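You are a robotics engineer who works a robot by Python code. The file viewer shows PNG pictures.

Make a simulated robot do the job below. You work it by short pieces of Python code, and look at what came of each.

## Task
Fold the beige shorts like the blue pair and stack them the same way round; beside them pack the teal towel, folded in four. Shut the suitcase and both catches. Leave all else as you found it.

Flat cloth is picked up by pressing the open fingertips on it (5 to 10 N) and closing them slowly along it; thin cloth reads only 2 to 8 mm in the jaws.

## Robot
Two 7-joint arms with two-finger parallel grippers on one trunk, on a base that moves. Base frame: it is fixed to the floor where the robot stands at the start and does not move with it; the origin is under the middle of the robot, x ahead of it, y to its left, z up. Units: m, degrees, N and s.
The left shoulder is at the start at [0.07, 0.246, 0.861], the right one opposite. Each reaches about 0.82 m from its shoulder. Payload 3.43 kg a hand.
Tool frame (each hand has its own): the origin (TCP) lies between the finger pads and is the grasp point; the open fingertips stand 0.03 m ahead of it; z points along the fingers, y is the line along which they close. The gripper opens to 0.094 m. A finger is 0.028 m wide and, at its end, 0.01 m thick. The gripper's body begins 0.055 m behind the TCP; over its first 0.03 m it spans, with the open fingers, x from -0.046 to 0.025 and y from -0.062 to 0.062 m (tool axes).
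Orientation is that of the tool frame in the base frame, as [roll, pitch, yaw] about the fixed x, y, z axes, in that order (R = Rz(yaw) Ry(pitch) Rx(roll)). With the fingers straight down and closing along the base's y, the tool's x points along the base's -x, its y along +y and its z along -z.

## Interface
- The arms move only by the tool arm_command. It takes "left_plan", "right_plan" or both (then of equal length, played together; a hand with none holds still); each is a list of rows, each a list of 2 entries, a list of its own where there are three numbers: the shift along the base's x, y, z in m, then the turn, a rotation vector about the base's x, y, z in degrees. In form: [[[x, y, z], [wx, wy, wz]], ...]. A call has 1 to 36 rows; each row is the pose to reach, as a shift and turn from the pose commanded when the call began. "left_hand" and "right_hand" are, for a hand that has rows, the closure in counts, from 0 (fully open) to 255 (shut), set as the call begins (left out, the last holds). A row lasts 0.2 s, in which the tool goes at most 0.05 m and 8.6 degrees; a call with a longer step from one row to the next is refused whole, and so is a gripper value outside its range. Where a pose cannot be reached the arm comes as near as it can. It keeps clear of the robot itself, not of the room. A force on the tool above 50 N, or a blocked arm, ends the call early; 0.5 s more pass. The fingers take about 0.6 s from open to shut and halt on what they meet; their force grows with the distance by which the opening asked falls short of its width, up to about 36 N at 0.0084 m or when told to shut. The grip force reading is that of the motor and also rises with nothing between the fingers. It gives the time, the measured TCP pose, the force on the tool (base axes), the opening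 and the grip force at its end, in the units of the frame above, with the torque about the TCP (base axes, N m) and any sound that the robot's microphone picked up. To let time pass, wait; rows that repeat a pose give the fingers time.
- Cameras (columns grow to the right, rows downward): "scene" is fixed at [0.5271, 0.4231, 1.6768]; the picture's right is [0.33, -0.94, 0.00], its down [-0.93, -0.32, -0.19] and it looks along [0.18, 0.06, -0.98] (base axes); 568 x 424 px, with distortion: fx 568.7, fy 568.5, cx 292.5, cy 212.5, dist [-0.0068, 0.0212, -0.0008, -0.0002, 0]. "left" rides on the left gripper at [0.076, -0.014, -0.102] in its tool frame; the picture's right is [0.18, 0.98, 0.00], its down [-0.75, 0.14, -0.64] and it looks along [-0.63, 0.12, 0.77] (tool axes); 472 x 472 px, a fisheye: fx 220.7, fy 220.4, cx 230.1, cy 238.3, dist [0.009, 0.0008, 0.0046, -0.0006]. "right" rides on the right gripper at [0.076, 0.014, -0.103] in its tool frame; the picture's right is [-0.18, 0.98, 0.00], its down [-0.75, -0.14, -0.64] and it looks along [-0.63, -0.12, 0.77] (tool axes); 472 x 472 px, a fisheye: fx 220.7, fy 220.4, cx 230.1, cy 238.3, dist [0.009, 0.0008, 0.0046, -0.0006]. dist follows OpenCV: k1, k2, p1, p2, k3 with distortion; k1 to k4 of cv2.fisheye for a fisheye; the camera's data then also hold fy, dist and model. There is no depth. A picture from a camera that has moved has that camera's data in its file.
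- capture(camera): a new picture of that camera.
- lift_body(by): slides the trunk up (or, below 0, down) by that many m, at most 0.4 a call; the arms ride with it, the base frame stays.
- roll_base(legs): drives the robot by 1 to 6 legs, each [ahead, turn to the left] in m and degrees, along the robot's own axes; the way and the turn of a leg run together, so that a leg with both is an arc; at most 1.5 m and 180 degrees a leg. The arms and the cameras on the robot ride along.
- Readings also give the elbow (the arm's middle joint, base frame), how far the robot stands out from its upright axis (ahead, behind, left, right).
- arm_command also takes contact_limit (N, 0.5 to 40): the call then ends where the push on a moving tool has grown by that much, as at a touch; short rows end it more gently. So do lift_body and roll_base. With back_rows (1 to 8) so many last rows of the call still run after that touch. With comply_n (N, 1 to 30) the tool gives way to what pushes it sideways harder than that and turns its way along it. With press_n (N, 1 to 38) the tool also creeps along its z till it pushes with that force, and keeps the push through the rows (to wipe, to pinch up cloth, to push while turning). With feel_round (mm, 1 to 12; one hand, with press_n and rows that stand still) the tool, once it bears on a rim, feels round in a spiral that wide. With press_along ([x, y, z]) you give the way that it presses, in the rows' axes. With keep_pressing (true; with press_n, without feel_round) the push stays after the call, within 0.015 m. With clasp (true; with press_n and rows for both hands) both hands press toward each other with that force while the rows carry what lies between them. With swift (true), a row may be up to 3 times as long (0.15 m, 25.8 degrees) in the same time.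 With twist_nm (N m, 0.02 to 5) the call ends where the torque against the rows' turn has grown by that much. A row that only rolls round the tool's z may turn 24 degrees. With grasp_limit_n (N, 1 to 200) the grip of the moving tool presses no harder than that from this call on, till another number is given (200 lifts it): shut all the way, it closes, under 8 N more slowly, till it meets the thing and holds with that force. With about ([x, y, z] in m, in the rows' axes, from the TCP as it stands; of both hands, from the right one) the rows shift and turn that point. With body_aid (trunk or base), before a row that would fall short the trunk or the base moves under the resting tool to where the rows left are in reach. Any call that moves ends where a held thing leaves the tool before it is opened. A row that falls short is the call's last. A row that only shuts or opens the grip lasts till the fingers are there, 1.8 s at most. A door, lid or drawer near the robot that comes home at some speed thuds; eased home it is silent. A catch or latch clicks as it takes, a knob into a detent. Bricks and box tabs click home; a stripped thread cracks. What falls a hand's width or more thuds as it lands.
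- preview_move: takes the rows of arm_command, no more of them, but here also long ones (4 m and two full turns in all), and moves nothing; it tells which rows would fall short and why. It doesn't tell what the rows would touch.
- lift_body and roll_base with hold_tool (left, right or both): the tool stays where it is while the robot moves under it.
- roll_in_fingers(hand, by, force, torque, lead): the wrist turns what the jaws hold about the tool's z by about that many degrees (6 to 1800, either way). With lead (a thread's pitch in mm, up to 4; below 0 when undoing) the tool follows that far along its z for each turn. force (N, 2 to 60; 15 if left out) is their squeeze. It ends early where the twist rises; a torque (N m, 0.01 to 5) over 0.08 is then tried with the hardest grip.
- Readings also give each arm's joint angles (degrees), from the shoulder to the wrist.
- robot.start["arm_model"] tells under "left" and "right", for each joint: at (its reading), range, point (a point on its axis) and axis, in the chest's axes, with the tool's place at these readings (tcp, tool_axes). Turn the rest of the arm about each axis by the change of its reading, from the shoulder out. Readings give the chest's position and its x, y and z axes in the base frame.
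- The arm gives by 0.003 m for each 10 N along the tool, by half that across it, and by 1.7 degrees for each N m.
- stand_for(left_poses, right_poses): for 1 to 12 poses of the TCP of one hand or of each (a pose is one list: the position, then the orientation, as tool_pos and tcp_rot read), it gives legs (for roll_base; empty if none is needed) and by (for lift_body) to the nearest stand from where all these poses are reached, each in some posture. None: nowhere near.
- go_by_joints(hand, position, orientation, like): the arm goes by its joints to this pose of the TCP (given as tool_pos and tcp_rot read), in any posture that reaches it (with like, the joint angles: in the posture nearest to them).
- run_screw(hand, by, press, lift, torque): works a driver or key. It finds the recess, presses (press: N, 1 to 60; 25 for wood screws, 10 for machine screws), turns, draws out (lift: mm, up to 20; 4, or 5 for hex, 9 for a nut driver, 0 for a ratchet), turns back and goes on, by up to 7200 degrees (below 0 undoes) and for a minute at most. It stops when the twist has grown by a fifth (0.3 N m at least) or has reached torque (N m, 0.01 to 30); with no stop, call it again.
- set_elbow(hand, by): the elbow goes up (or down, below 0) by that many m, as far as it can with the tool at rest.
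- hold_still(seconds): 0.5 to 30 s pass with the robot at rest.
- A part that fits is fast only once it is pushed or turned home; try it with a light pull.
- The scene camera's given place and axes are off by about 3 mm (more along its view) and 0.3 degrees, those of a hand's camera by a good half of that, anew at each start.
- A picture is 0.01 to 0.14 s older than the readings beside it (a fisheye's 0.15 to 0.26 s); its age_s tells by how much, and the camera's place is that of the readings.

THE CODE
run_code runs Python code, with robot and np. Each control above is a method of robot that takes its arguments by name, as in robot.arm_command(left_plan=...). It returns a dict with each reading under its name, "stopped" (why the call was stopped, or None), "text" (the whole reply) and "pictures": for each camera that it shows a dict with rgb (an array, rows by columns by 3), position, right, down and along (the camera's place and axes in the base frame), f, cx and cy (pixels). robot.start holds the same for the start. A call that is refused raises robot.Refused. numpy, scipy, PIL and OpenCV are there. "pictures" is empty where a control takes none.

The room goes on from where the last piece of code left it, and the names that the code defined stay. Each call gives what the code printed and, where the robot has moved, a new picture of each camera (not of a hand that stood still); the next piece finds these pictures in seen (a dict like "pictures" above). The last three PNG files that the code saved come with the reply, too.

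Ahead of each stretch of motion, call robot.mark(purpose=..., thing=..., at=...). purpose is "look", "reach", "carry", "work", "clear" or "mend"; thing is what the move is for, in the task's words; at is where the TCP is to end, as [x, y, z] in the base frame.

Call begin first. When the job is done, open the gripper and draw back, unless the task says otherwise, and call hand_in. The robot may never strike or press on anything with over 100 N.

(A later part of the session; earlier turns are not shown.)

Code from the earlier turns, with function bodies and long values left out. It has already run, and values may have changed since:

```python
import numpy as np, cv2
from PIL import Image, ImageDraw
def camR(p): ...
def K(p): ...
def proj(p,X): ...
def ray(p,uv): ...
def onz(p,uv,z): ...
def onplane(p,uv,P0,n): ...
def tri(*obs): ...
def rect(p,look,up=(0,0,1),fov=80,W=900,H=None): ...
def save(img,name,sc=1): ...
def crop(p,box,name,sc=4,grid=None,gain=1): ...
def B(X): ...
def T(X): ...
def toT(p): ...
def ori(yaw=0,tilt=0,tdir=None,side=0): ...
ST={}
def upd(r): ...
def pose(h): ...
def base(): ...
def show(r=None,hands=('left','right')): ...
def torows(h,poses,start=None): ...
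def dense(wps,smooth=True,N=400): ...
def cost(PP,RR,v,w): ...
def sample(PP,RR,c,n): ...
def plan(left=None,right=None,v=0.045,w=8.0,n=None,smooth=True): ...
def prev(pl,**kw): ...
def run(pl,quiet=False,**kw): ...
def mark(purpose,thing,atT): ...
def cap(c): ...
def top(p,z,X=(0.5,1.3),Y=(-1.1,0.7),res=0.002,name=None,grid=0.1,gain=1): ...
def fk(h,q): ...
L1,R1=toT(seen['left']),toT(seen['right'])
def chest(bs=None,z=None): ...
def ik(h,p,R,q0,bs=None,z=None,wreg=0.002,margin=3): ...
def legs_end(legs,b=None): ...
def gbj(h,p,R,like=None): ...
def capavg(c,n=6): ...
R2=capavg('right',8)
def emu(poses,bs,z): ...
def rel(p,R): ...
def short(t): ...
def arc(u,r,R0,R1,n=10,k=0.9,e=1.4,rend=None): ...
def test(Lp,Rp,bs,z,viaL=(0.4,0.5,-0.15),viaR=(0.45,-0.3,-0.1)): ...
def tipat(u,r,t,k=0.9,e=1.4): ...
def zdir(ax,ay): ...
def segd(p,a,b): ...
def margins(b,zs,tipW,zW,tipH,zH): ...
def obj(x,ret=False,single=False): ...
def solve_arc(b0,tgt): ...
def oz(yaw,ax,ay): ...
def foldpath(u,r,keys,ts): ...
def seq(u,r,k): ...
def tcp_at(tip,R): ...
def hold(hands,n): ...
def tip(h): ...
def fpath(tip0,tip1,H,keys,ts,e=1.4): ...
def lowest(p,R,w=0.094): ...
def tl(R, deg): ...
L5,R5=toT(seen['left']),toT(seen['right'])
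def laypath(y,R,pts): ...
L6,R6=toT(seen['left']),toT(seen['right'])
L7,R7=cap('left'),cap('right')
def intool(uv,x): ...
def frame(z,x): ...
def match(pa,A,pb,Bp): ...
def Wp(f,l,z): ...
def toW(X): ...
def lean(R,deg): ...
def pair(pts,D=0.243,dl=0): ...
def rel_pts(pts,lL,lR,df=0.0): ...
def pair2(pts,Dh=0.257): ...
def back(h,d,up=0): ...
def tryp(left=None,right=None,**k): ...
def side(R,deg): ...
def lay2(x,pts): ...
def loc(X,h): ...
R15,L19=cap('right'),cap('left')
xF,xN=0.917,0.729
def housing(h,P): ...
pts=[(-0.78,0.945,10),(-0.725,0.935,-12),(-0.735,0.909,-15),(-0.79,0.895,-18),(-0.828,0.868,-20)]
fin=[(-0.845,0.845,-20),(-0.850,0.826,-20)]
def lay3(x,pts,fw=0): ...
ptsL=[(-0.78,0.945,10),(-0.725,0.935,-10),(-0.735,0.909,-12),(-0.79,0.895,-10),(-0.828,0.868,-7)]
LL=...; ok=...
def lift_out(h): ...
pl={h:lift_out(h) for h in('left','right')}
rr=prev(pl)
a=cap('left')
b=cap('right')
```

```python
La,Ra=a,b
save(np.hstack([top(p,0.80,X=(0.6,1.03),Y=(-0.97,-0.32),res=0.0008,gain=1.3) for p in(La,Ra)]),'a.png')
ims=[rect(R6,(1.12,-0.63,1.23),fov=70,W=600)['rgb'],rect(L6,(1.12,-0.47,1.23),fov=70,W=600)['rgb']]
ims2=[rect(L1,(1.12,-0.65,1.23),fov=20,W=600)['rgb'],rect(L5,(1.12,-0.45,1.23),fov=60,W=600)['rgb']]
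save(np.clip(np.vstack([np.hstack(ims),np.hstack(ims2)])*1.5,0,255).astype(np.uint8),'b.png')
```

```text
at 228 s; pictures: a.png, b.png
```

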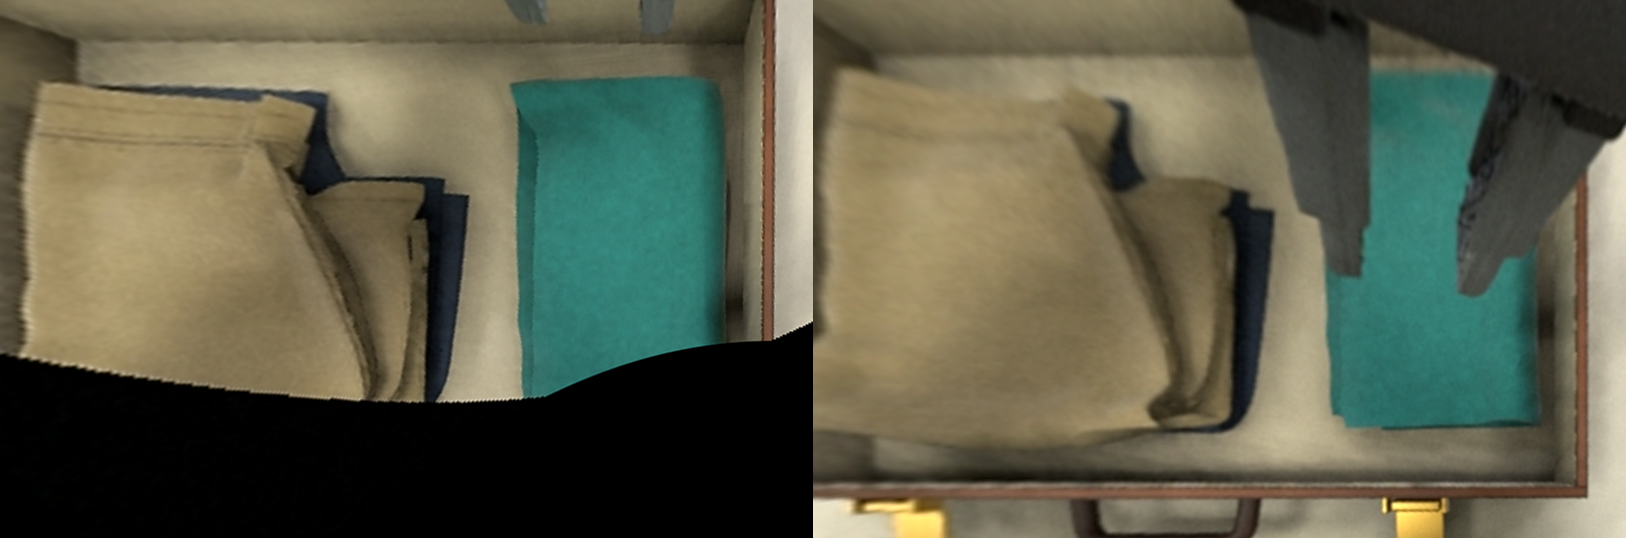

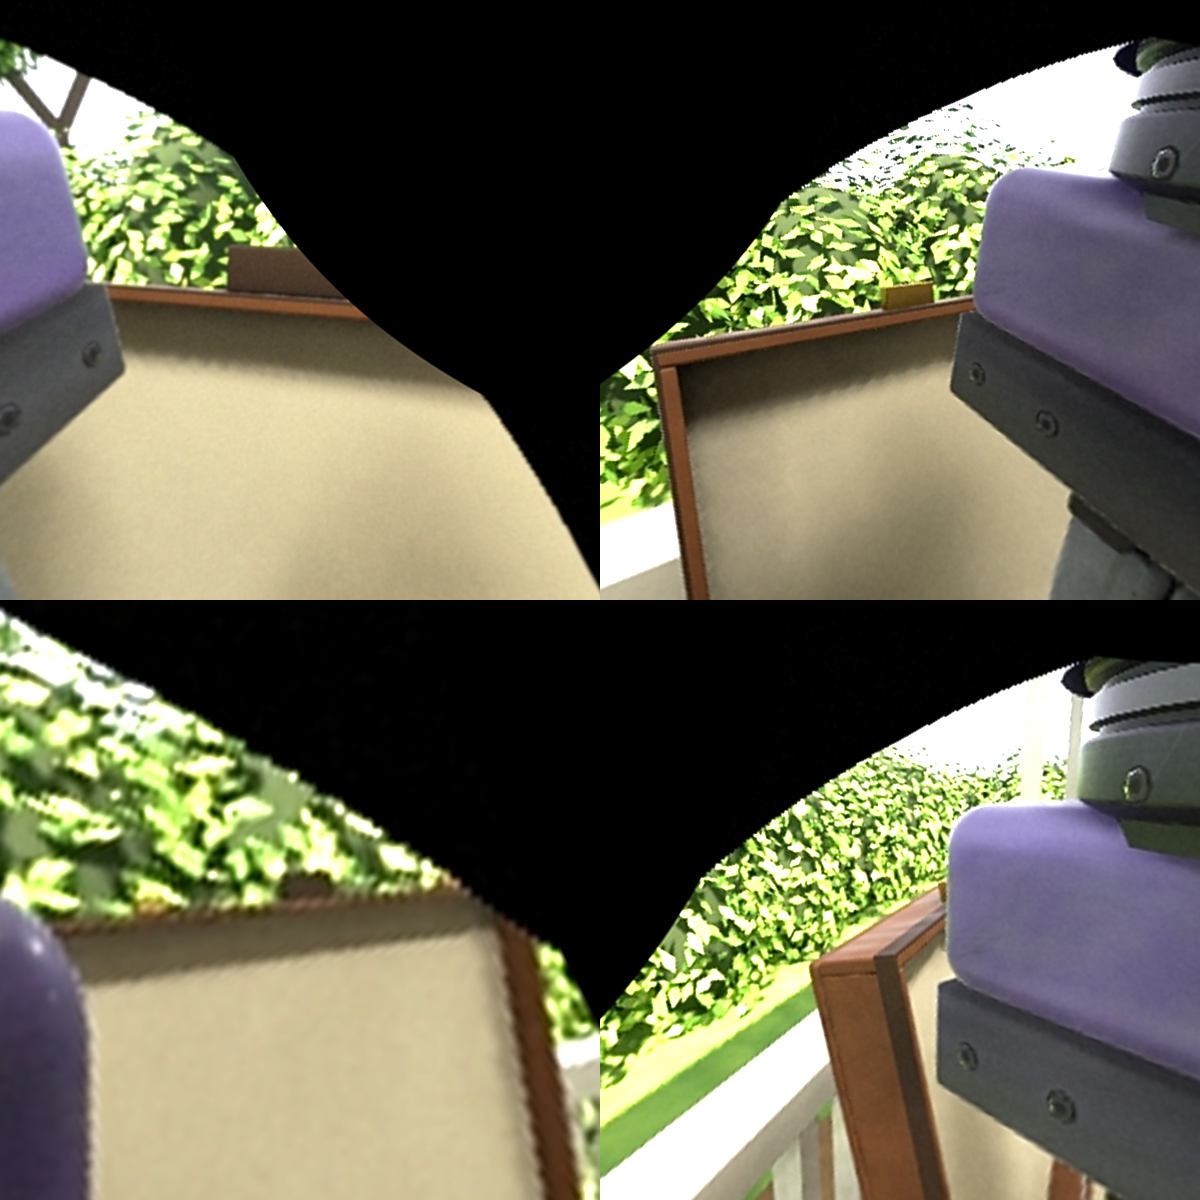

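```python
va_=rect(Ra,(0.61,-0.84,0.83),fov=34,W=700); vb_=rect(R2,(0.61,-0.84,0.83),fov=20,W=700); vc_=rect(L7,(0.61,-0.45,0.83),fov=30,W=700); vd_=rect(R7,(0.61,-0.45,0.83),fov=26,W=700)
def gridim(v,gain=1.3,step=100):
    im=Image.fromarray(np.clip(v['rgb'].astype(float)*gain,0,255).astype(np.uint8)); dr=ImageDraw.Draw(im)
    for k in range(step,im.width,step):
        dr.line([(k,0),(k,8)],fill=(255,0,0)); dr.text((k+2,8),str(k),fill=(255,0,0)); dr.line([(0,k),(8,k)],fill=(255,0,0)); dr.text((10,k-4),str(k),fill=(255,0,0))
    return np.array(im)
save(np.hstack([gridim(va_),gridim(vb_)]),'a.png'); save(np.hstack([gridim(vc_),gridim(vd_)]),'b.png')
ve_=rect(L7,(0.62,-0.64,0.83),fov=30,W=700); vf_=rect(Ra,(0.62,-0.64,0.83),fov=34,W=700); vg_=rect(R2,(0.62,-0.64,0.83),fov=30,W=700)
save(np.hstack([gridim(vg_),gridim(vf_)]),'c.png')
```

```text
at 228 s; pictures: a.png, b.png, c.png
```

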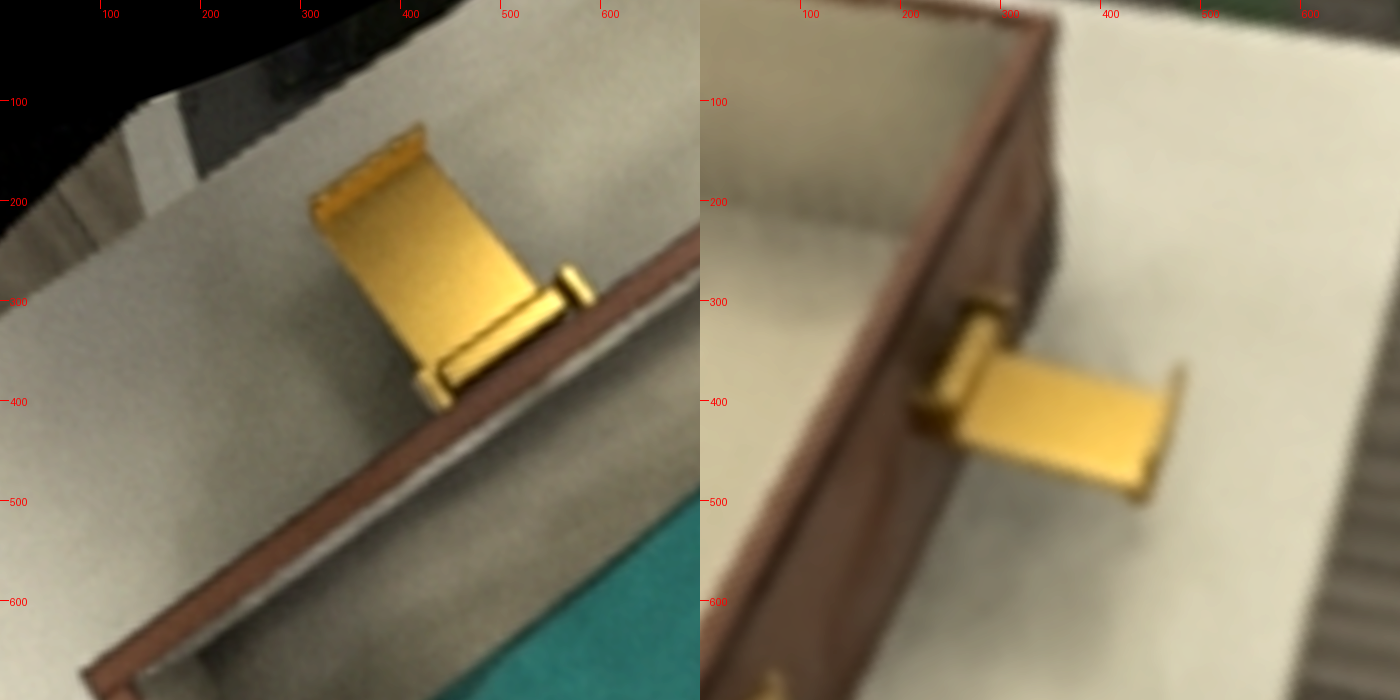

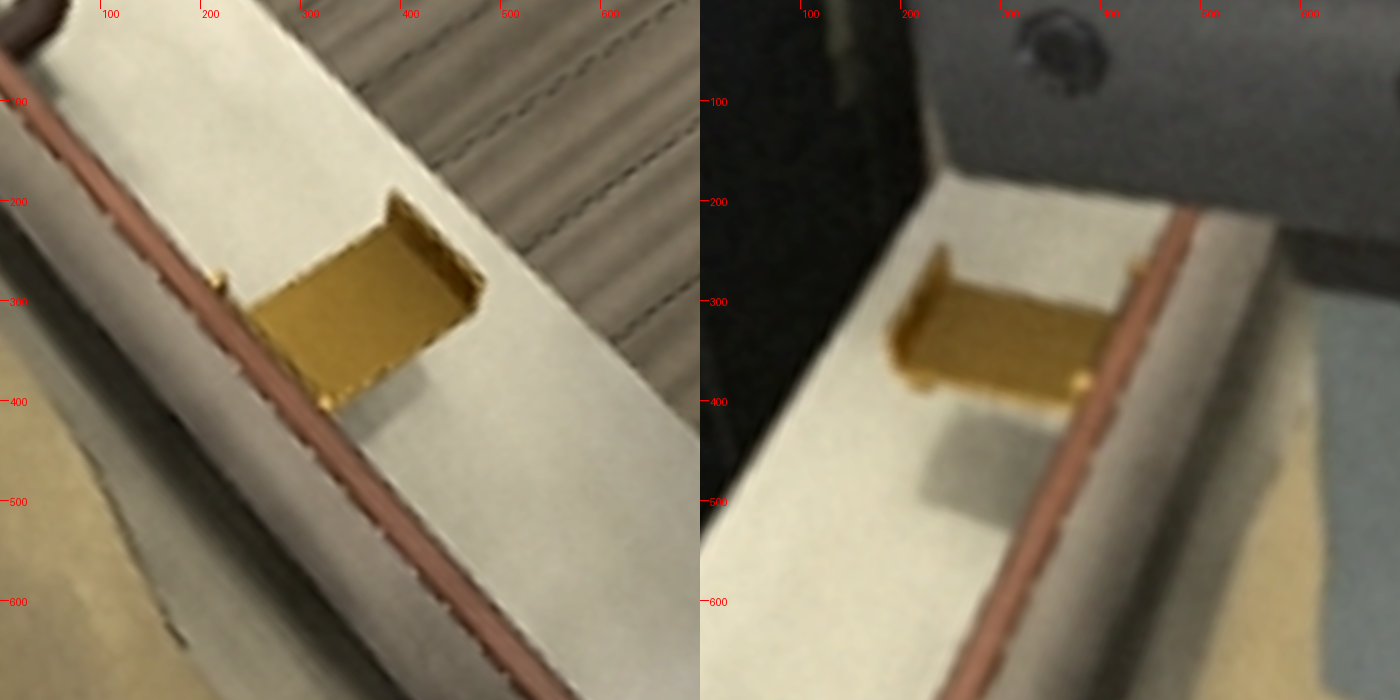

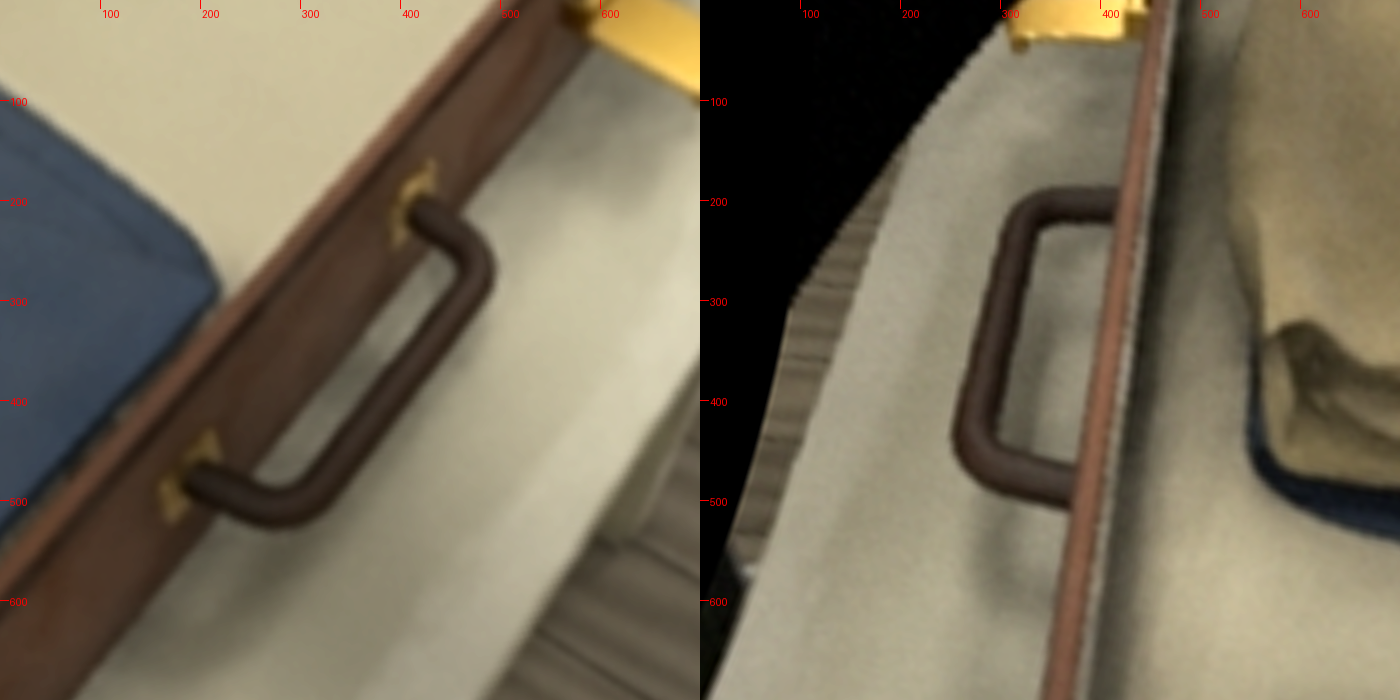

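```python
print('R catch: lip top left',tri((va_,(421,125)),(vb_,(452,478))),'lip top right',tri((va_,(310,203)),(vb_,(483,362))))
print(' plate end right',tri((va_,(325,226)),(vb_,(463,400))),' hinge right',tri((va_,(447,378)),(vb_,(288,318))),' hinge left',tri((va_,(560,298)),(vb_,(248,395))))
print(' rim FR',tri((va_,(82,674)),(vb_,(356,17))))
print('L catch: lip top right',tri((vc_,(394,189)),(vd_,(188,335))),'lip top left',tri((vc_,(484,277)),(vd_,(243,245))))
print(' plate end right',tri((vc_,(388,222)),(vd_,(208,368))),' plate end left',tri((vc_,(470,312)),(vd_,(250,280))))
print(' lugs',tri((vc_,(217,280)),(vd_,(381,383))),tri((vc_,(327,403)),(vd_,(436,268))))
print('handle',tri((vg_,(290,505)),(vf_,(322,210))),tri((vg_,(477,268)),(vf_,(275,460))), onplane(vg_,(190,477),(0.64,0,0),(1,0,0)),onplane(vg_,(412,205),(0.64,0,0),(1,0,0)))
v6=rect(R6,(1.12,-0.63,1.23),fov=70,W=600); v7=rect(L6,(1.12,-0.47,1.23),fov=70,W=600); v5=rect(L5,(1.12,-0.45,1.23),fov=60,W=600)
print('lid corner rim',tri((v7,(52,349)),(v5,(292,352))),' outer',onplane(v5,(212,363),(0,-0.345,0),(0,1,0)))
```

```text
R catch: lip top left (array([ 0.5737, -0.7951,  0.8354]), [9.7, 9.6]) lip top right (array([ 0.5753, -0.8298,  0.8424]), [14.0, 12.8])
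 plate end right (array([ 0.5791, -0.828 ,  0.8301]), [11.2, 10.5])  hinge right (array([ 0.627 , -0.8293,  0.8457]), [15.5, 13.3])  hinge left (array([ 0.6274, -0.7981,  0.8468]), [14.9, 13.5])
 rim FR (array([ 0.6353, -0.9222,  0.8777]), [17.8, 11.6])
L catch: lip top right (array([ 0.5787, -0.4709,  0.8436]), [3.1, 3.1]) lip top left (array([ 0.5789, -0.4394,  0.8443]), [3.5, 3.2])
 plate end right (array([ 0.5818, -0.4698,  0.8329]), [0.0, 0.0])  plate end left (array([ 0.581 , -0.4393,  0.8323]), [7.7, 7.2])
 lugs (array([ 0.6272, -0.4742,  0.8498]), [3.8, 3.8]) (array([ 0.6271, -0.4356,  0.8496]), [5.1, 4.5])
handle (array([ 0.6027, -0.5842,  0.8363]), [1.4, 1.2]) (array([ 0.6039, -0.6868,  0.8326]), [4.9, 5.6]) [ 0.64   -0.5816  0.8161] [ 0.64   -0.7085  0.8156]
lid corner rim (array([ 1.0842, -0.3487,  1.2353]), [0.9, 0.8])  outer [ 1.1161 -0.345   1.2278]
at 228 s; pictures: none, as the robot has not moved
```

```python
HG=np.array([1.012,0,0.873]); YT=-0.636; TH0=101.2
def er(th): t=np.radians(th); return np.array([-np.cos(t),0,np.sin(t)])
def en(th): t=np.radians(th); return np.array([np.sin(t),0,np.cos(t)])
def lidpose(th,rad=0.376,n=0.010,y=YT,sd=15):
    R=tl(ori(-90,sd),90-th); return (tcp_at(HG+er(th)*rad+en(th)*n+np.array([0,y,0]),R),R)
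for th_ in(101.2,):
    for n in(0.004,0.012,0.02):
        P=[onplane(v6,uv,HG+en(th_)*n,en(th_)) for uv in((230,247),(230,290))]; print('tab',n,[(round((X-HG)@er(th_),4),round(X[1],4)) for X in P])
        P=[onplane(v7,uv,HG+en(th_)*n,en(th_)) for uv in((284,287),(333,284),(284,310))]; print('  keeper',[(round((X-HG)@er(th_),4),round(X[1],4)) for X in P])
zs=1.26
for legA,legB,ths in[((0.125,8),(-0.33,11),68),((0.135,12),(-0.33,7),68),((0.125,8),(-0.31,11),70)]:
    bA=legs_end([legA]); bB=legs_end([legB],bA); bM=legs_end([(legB[0]/2,legB[1]/2)],bA)
    look=lidpose(TH0,0.41,-0.03,-0.56); look=(look[0],tl(look[1],25))
    sL=emu([look,lidpose(TH0,0.40,0.01,-0.60),lidpose(TH0)]+[lidpose(t) for t in np.linspace(95,ths,4)],bA,zs)+emu([lidpose(ths)],bM,zs)+emu([lidpose(t) for t in np.linspace(ths,0,8)],bB,zs)
    sR=[rel((0.22,-0.43,-0.25),ori(45))]*len(sL)
    print(bA,bB,short(robot.preview_move(left_plan=torows('left',sL),right_plan=torows('right',sR))['text']))
```

```text
tab 0.004 [(np.float64(0.3935), np.float64(-0.6075)), (np.float64(0.3757), np.float64(-0.6082))]
  keeper [(np.float64(0.3803), np.float64(-0.4413)), (np.float64(0.3788), np.float64(-0.4689)), (np.float64(0.3701), np.float64(-0.4399))]
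tab 0.012 [(np.float64(0.3939), np.float64(-0.6038)), (np.float64(0.3752), np.float64(-0.6046))]
  keeper [(np.float64(0.3801), np.float64(-0.446)), (np.float64(0.3785), np.float64(-0.475)), (np.float64(0.3694), np.float64(-0.4446))]
tab 0.02 [(np.float64(0.3943), np.float64(-0.6002)), (np.float64(0.3747), np.float64(-0.6011))]
  keeper [(np.float64(0.3799), np.float64(-0.4508)), (np.float64(0.3782), np.float64(-0.4811)), (np.float64(0.3686), np.float64(-0.4494))]
[  0.5286  -0.6381 -11.35  ] [ 0.2009 -0.6045 -0.35  ] right hand would fall short: row 1, 2, 3, 4, 5, 6, 7, 8, 9, 10, 11, 12, 13, 14, 15, 16 (row 1: joint 7 at its end (1 is at the shoulder); short by 0.269 m and 24.0 degrees
[ 0.5393 -0.6362 -7.35  ] [ 0.2102 -0.614  -0.35  ] right hand would fall short: row 1, 2, 3, 4, 5, 6, 7, 8, 9, 10, 11, 12, 13, 14, 15, 16 (row 1: joint 7 at its end (1 is at the shoulder); short by 0.276 m and 25.0 degrees
[  0.5286  -0.6381 -11.35  ] [ 0.2207 -0.6066 -0.35  ] right hand would fall short: row 1, 2, 3, 4, 5, 6, 7, 8, 9, 10, 11, 12, 13, 14, 15, 16 (row 1: joint 7 at its end (1 is at the shoulder); short by 0.269 m and 24.0 degrees
at 228 s; pictures: scene
```

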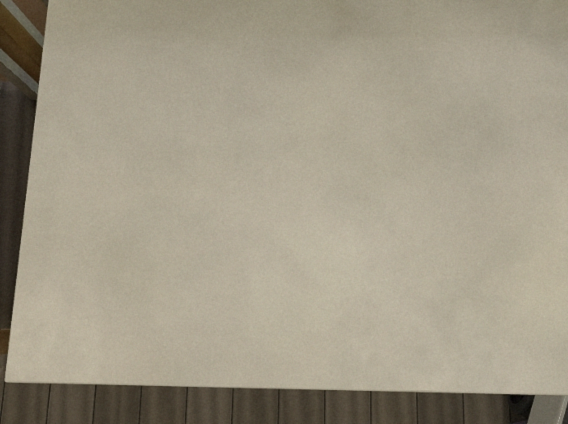

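```python
legA=(0.125,8); bA=legs_end([legA])
look=lidpose(TH0,0.415,-0.035,-0.565); look=(look[0],tl(look[1],20))
mark('reach','suitcase lid, tab',lidpose(TH0)[0])
r=upd(robot.lift_body(by=0.11)); show(r)
zs=ST['chest position'][2]
tgt=emu([look],bA,zs)[0]; print(tgt[0])
pl=plan(left=[tgt]); rr=prev(pl)
park=rel((0.22,-0.45,-0.20),tl(ori(80),25))
qs=ik('right',*park,[60,60,70,110,-70,-80,0]); print(park[0],qs)
if 'short' not in rr['text']:
    r=run(pl,left_hand=160)
    mark('clear','suitcase lid, room for it to swing',park[0])
    r=gbj('right',*park,like=qs[0])
    mark('reach','suitcase lid, tab',lidpose(TH0)[0])
    r=upd(robot.roll_base(legs=[list(legA)])); show(r)
    L20=capavg('left',4); v20=rect(L20,(1.095,-0.62,1.245),fov=60,W=900); save(gridim(v20),'a.png')
```

```text
t 230.3 stopped: None
  | stops so far: 1, the hardest at 67 N
left T [ 0.9152 -0.8444  1.1027] z [ 0.07  0.17 -0.98] y [-0.01  0.99  0.17] F [ 0.4 -0.  -0.3] w 0.031 gf 0.1 q [111.1, -13.4, 56.2, 49.4, -23.2, -103.0, 104.6] elb [ 0.77 -0.57  1.34]
right T [ 0.7291 -0.8497  1.1021] z [-0.    0.34 -0.94] y [-0.    0.94  0.34] F [ 0.2 -0.7 -0.9] w 0.0313 gf 0.0 q [112.7, 56.9, 69.8, 125.1, 91.4, 80.9, -161.2] elb [ 0.48 -1.13  1.32]
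base T [  0.408  -0.605 -19.35 ] chest z 1.2594 out [0.61, 0.27, 0.31, 0.54]
[ 0.9496 -0.5995  1.3153]
every row is in reach
[ 0.4668 -1.1026  1.0594] (array([ 76.4, 144. ,  90. , 141. , -63. , -67.7, -68.8]), 0.0318, 8.0, array([ 0.13, -0.97,  1.31]))
t 233.5 stopped: None
  | left joints allow a turn about the tool's z of: [220.0, -210.0]
  | stops so far: 1, the hardest at 67 N
left T [ 0.9494 -0.5993  1.3167] z [ 0.11 -0.28 -0.95] y [ 0.98 -0.14  0.15] F [-1.  -0.1 -1.2] w 0.0353 gf 0.0 q [124.3, 49.4, 85.2, 94.9, -28.8, -111.8, 5.4] elb [ 0.79 -0.27  1.38]
base T [  0.408  -0.605 -19.35 ] chest z 1.2606 out [0.55, 0.27, 0.52, 0.54]
Traceback (most recent call last):
  File "code86", line 14, in <module>
    r=gbj('right',*park,like=qs[0])
Refused: it found no way there; nothing moved
at 234 s; pictures: scene, right, left
```

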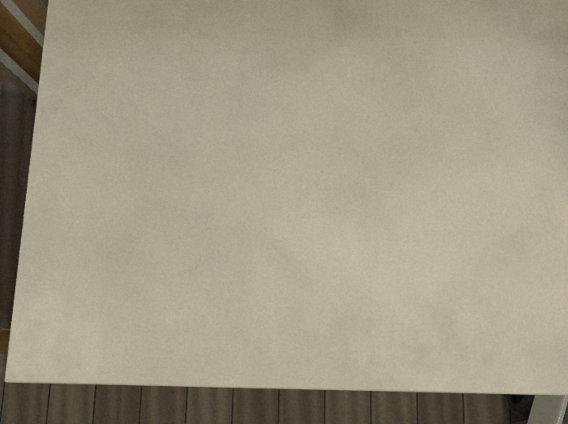

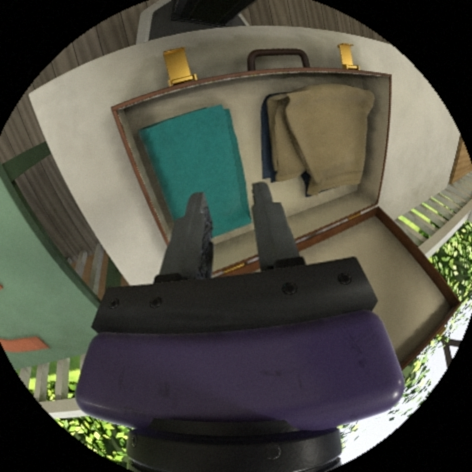

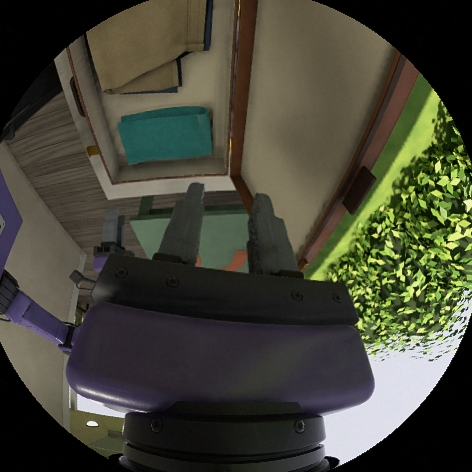

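```python
L21,R21=toT(seen['left']),toT(seen['right'])
bB=legs_end([legA,(-0.33,11)]); print(bB)
for yaw in(20,-20,-60):
    park=rel((0.27,-0.52,-0.22),ori(yaw))
    for nm,Rc_ in(('cam right',tl(ori(90),80)),('cam down',ori(0,80)),('cam left',tl(ori(-90),80))):
        s=[park]+emu([(tcp_at((0.56,-0.83,0.83),Rc_),Rc_),(tcp_at((0.60,-0.815,0.815),Rc_),Rc_),(tcp_at((0.627,-0.815,0.885),Rc_),Rc_)],bB,zs)
        print(yaw,nm,short(robot.preview_move(right_plan=torows('right',s))['text']))
park=rel((0.27,-0.52,-0.25),ori(60)); print(ik('right',*park,[60,60,70,110,-70,-80,0]))
Rc_=tl(ori(90),80)
for q0 in([30,20,30,90,-70,-80,0],[0,40,90,90,0,-60,0],[60,10,10,100,0,80,-90],[60,10,10,100,-140,-80,90]): print(ik('right',tcp_at((0.60,-0.815,0.815),Rc_),Rc_,q0,bs=bB))
```

```text
[ 0.2009 -0.6046 -0.35  ]
20 cam right right hand would fall short: row 1, 2, 3, 4 (row 1: joint 7 at its end (1 is at the shoulder); short by 0.313 m and 14.0 degrees
20 cam down right hand would fall short: row 1, 2, 3, 4 (row 1: joint 7 at its end (1 is at the shoulder); short by 0.313 m and 14.0 degrees
20 cam left right hand would fall short: row 1, 2 (row 1: joint 7 at its end (1 is at the shoulder); short by 0.313 m and 14.0 degrees
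-20 cam right right hand would fall short: row 1, 2, 3, 4 (row 1: joint 7 at its end (1 is at the shoulder); short by 0.151 m and 16.0 degrees
-20 cam down right hand would fall short: row 1, 2, 3, 4 (row 1: joint 7 at its end (1 is at the shoulder); short by 0.151 m and 16.0 degrees
-20 cam left right hand would fall short: row 1, 2 (row 1: joint 7 at its end (1 is at the shoulder); short by 0.151 m and 16.0 degrees
-60 cam right right hand would fall short: row 2, 3, 4 (row 2: joint 4 at its end (1 is at the shoulder); short by 0.279 m and 126.0 degrees
-60 cam down right hand would fall short: row 2, 3, 4 (row 2: joint 4 at its end (1 is at the shoulder); short by 0.272 m and 76.0 degrees
-60 cam left every row is in reach
(array([ 74.5, 121.7,  89.2, 124.7, -65.6, -87.9, -31. ]), 0.0, 0.0, array([ 0.19, -1.07,  1.29]))
(array([  65.9,   26.1,   25.1,  105.9, -161. , -134.4,  109.4]), 0.0, 0.0, array([ 0.5 , -0.97,  1.13]))
(array([-27.8,  36.2, 144. , 105.9,  99. , -52.2,  43.1]), 0.0, 0.0, array([ 0.18, -1.01,  1.03]))
(array([  73.1,  -20. ,   -6.8,  106. ,  -33.2,  141. , -132.6]), 0.0, 0.0, array([ 0.52, -0.76,  1.15]))
(array([  65.9,   26.1,   25. ,  105.9, -161. , -134.4,  109.4]), 0.0, 0.0, array([ 0.5 , -0.97,  1.13]))
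at 234 s; pictures: scene
```

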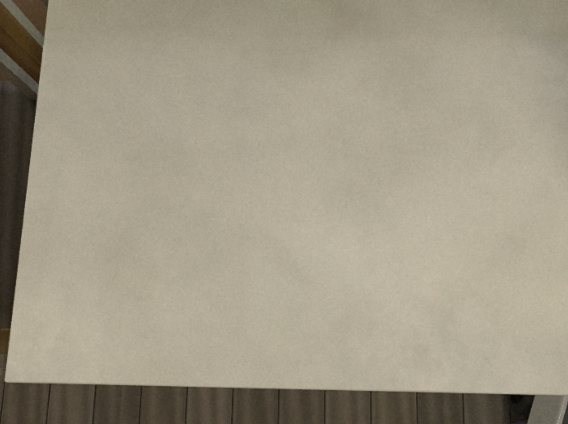

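```python
park=rel((0.27,-0.52,-0.22),ori(-60))
pl=plan(right=[park]); rr=prev(pl)
if 'short' not in rr['text']:
    mark('clear','suitcase lid, room for it to swing',park[0])
    r=run(pl,right_hand=255)
    mark('reach','suitcase lid, tab',lidpose(TH0)[0])
    r=upd(robot.roll_base(legs=[list(legA)])); show(r)
    L20=capavg('left',4); v20=rect(L20,(1.095,-0.62,1.245),fov=60,W=800); v21=rect(L21,(1.095,-0.62,1.245),fov=45,W=800); save(np.hstack([gridim(v20),gridim(v21)]),'a.png')
```

```text
every row is in reach
t 236.3 stopped: None
  | right joints allow a turn about the tool's z of: [360.0, -20.0]
  | stops so far: 1, the hardest at 67 N
right T [ 0.4907 -1.1855  1.0408] z [ 0. -0. -1.] y [0.98 0.18 0.  ] F [ 0.9  0.  -0.4] w 0.0 gf 26.8 q [108.0, 125.1, 73.5, 125.9, 41.9, 116.2, -156.8] elb [ 0.18 -1.06  1.21]
base T [  0.408  -0.605 -19.35 ] chest z 1.2604 out [0.55, 0.27, 0.52, 0.58]
t 238.3 stopped: None
  | stops so far: 1, the hardest at 67 N
left T [ 1.0635 -0.555   1.3171] z [ 0.15 -0.26 -0.95] y [0.99 0.   0.15] F [-0.1 -0.3 -0.2] w 0.0353 gf 0.0 q [124.4, 49.4, 85.2, 94.9, -28.8, -111.8, 5.4] elb [ 0.86 -0.25  1.38]
right T [ 0.6931 -1.2012  1.0407] z [ 0. -0. -1.] y [0.95 0.32 0.  ] F [ 0.4 -0.5 -0.5] w 0.0 gf 26.8 q [107.9, 125.3, 73.6, 126.0, 41.7, 116.0, -156.7] elb [ 0.37 -1.12  1.21]
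base T [  0.525  -0.639 -11.35 ] chest z 1.2604 out [0.55, 0.27, 0.52, 0.58]
at 238 s; pictures: scene, right, left, a.png
```

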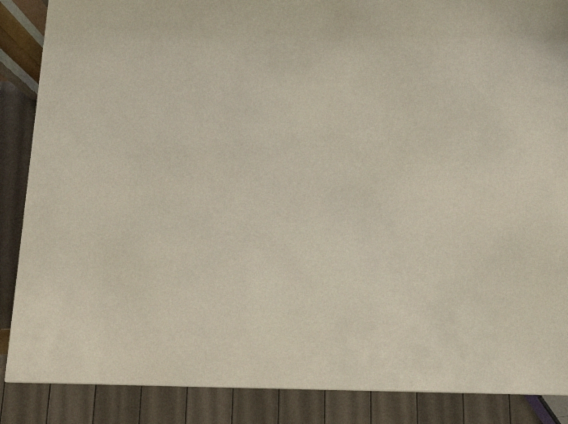

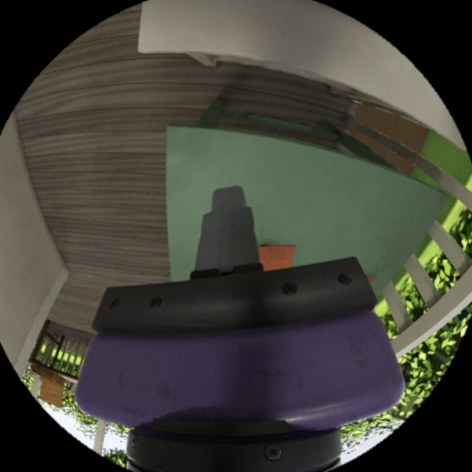

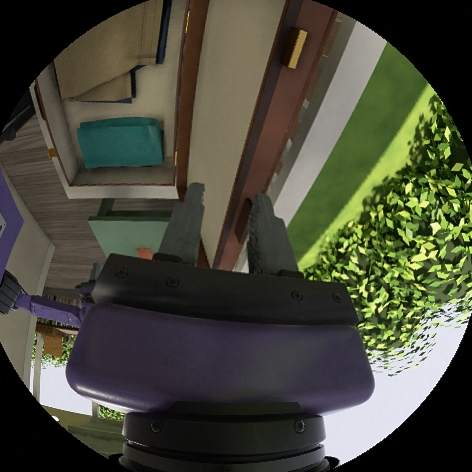

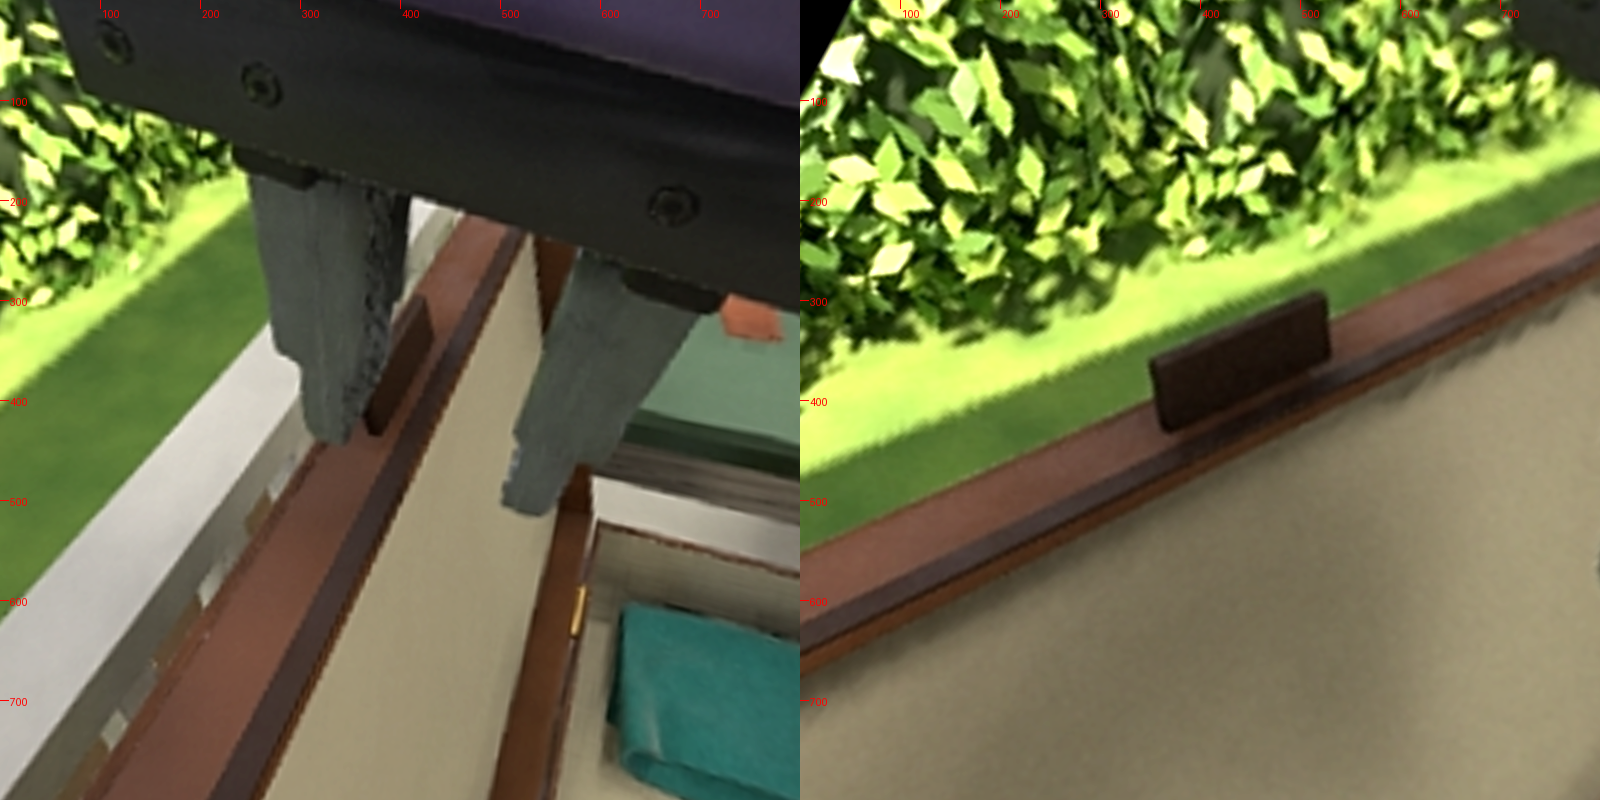

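```python
tb=[tri((v20,a_),(v21,b_)) for a_,b_ in[((380,435),(366,434)),((425,297),(527,295)),((433,338),(531,356))]]
for X,e in tb: print(X,e,'rad',((X-HG)@er(TH0)).round(4),'n',((X-HG)@en(TH0)).round(4))
vh0=rect(L20,(1.012,-0.82,0.873),fov=25,W=500); vh1=rect(La,(1.012,-0.82,0.873),fov=40,W=500); vh2=rect(L19,(1.012,-0.45,0.873),fov=25,W=500)
save(np.hstack([gridim(vh0,1.6),gridim(vh1,1.6),gridim(vh2,1.6)]),'a.png')
R21=capavg('right',1) if False else R21
top(R21,0.80,X=(0.55,1.05),Y=(-0.98,-0.3),res=0.0006,gain=1.3,name='b.png',grid=0.05)
save(np.clip(rect(L20,(0.85,-0.72,0.8),fov=50,W=900)['rgb']*1.5,0,255).astype(np.uint8),'c.png')
```

```text
[ 1.0992 -0.612   1.235 ] [0.2, 0.2] rad 0.372 n 0.0152
[ 1.1033 -0.6722  1.2529] [1.4, 1.9] rad 0.3904 n 0.0158
[ 1.0996 -0.6723  1.2343] [0.5, 0.7] rad 0.3714 n 0.0158
at 238 s; pictures: a.png, b.png, c.png
```

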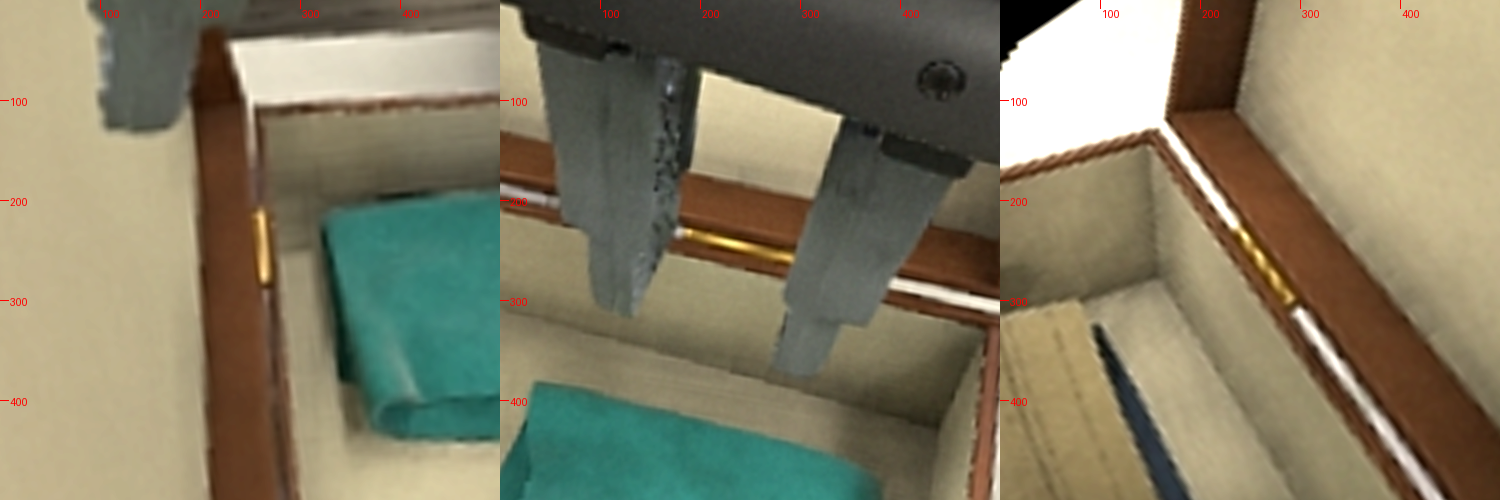

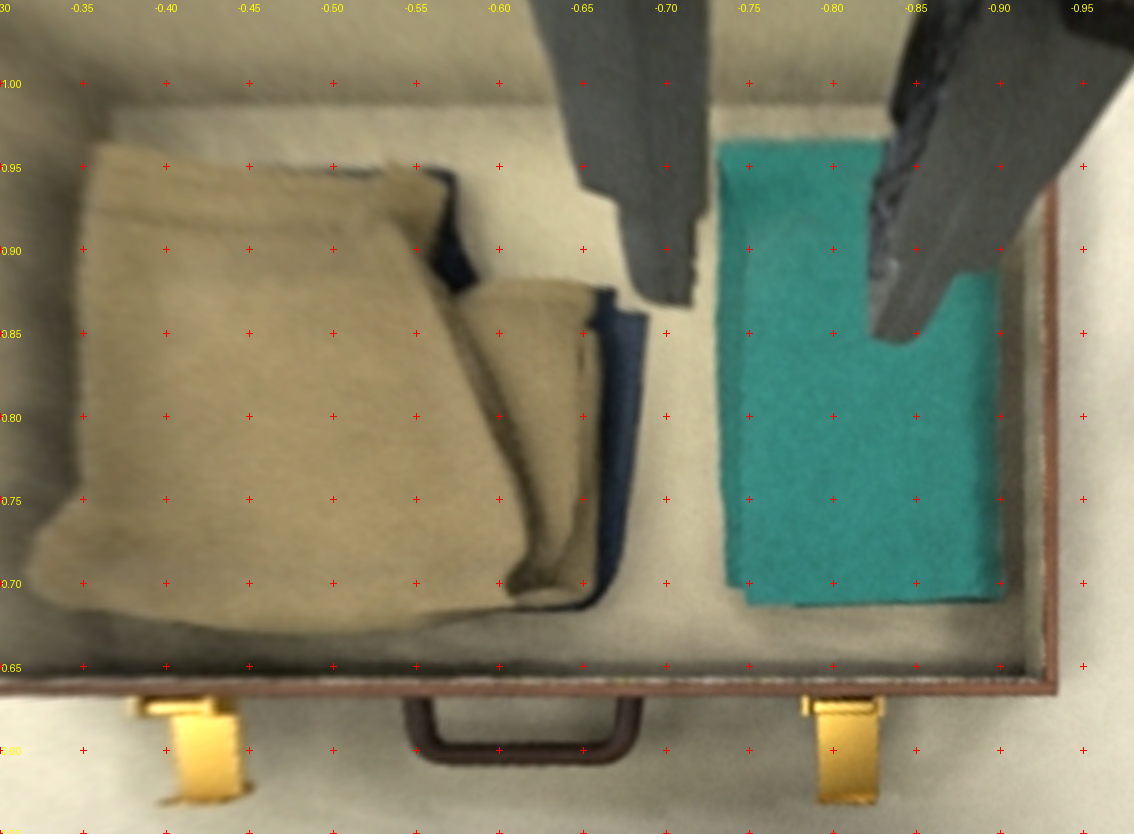

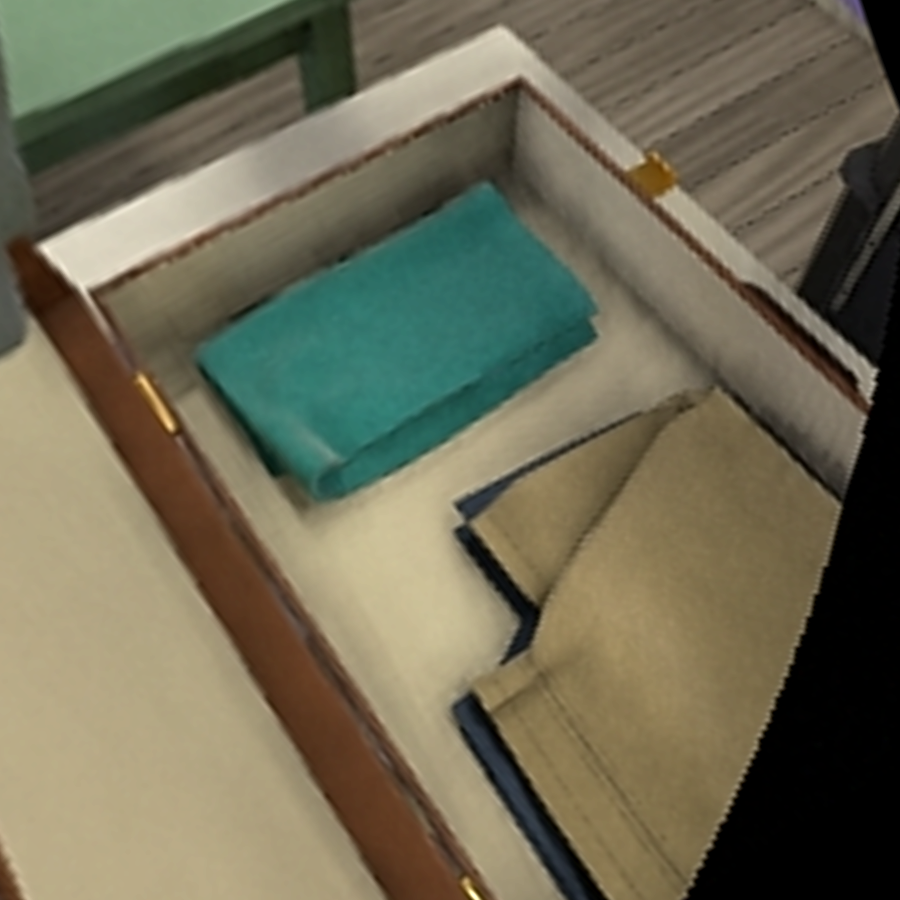

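```python
L20=capavg('left',8)
w0=rect(L20,(0.95,-0.76,0.795),fov=14,W=600); w1=rect(L21,(0.95,-0.76,0.795),fov=14,W=600); w2=rect(La,(0.95,-0.76,0.795),fov=25,W=600)
save(np.hstack([gridim(w,1.9) for w in(w0,w1,w2)]),'a.png')
u0=rect(L21,(0.70,-0.76,0.795),fov=14,W=600); u1=rect(Ra,(0.69,-0.80,0.795),fov=36,W=600); u2=rect(R21,(0.69,-0.80,0.795),fov=26,W=600)
save(np.hstack([gridim(w,1.9) for w in(u0,u1,u2)]),'b.png')
print(L20['position'],L21['position'],Ra['position'],R21['position'])
```

```text
[ 1.037  -0.4554  1.3932] [ 0.9375 -0.497   1.3929] [ 0.6537 -0.8714  1.0952] [ 0.6534 -0.8713  1.2043]
at 238 s; pictures: a.png, b.png
```

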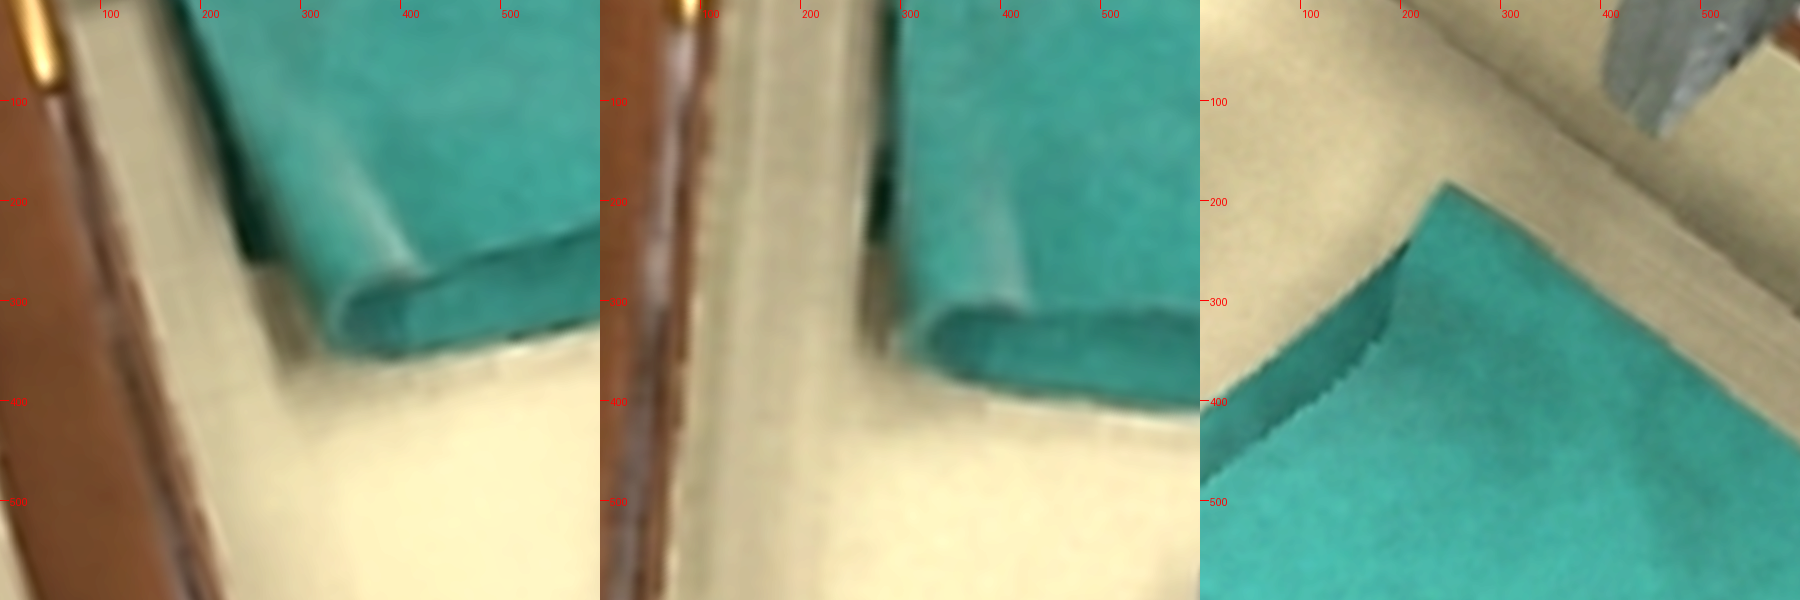

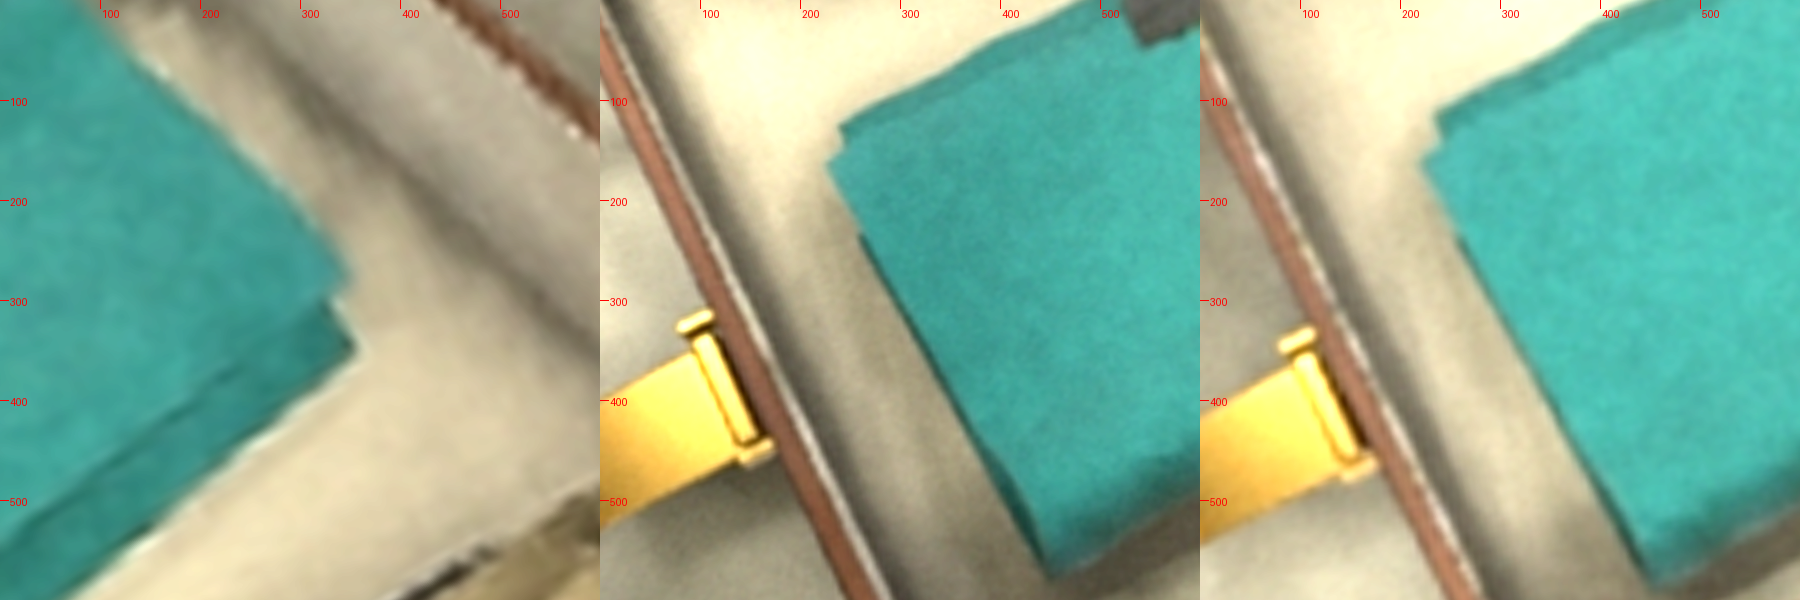

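```python
print('back: lower corner',onz(w0,(252,262),0.787),onz(w1,(272,245),0.787),' top loop',tri((w0,(335,330)),(w2,(246,182))),onz(w0,(335,335),0.80),onz(w2,(246,182),0.805))
print('front T1',tri((u0,(352,275)),(u1,(227,162))),'T2',tri((u0,(358,350)),(u1,(238,125))),'B',onz(u1,(260,237),0.786),onz(u2,(257,240),0.786),'fold',onz(u1,(450,578),0.795))
```

```text
back: lower corner [ 0.9586 -0.7795  0.787 ] [ 0.9586 -0.7796  0.787 ]  top loop (array([ 0.9502, -0.7373,  0.8216]), [12.7, 14.1]) [ 0.9445 -0.7444  0.8   ] [ 0.9607 -0.7303  0.805 ]
front T1 (array([ 0.6887, -0.75  ,  0.8088]), [2.1, 1.7]) T2 (array([ 0.6996, -0.735 ,  0.7988]), [2.9, 2.4]) B [ 0.6889 -0.7709  0.786 ] [ 0.6874 -0.7739  0.786 ] fold [ 0.691  -0.9011  0.795 ]
at 238 s; pictures: none, as the robot has not moved
```

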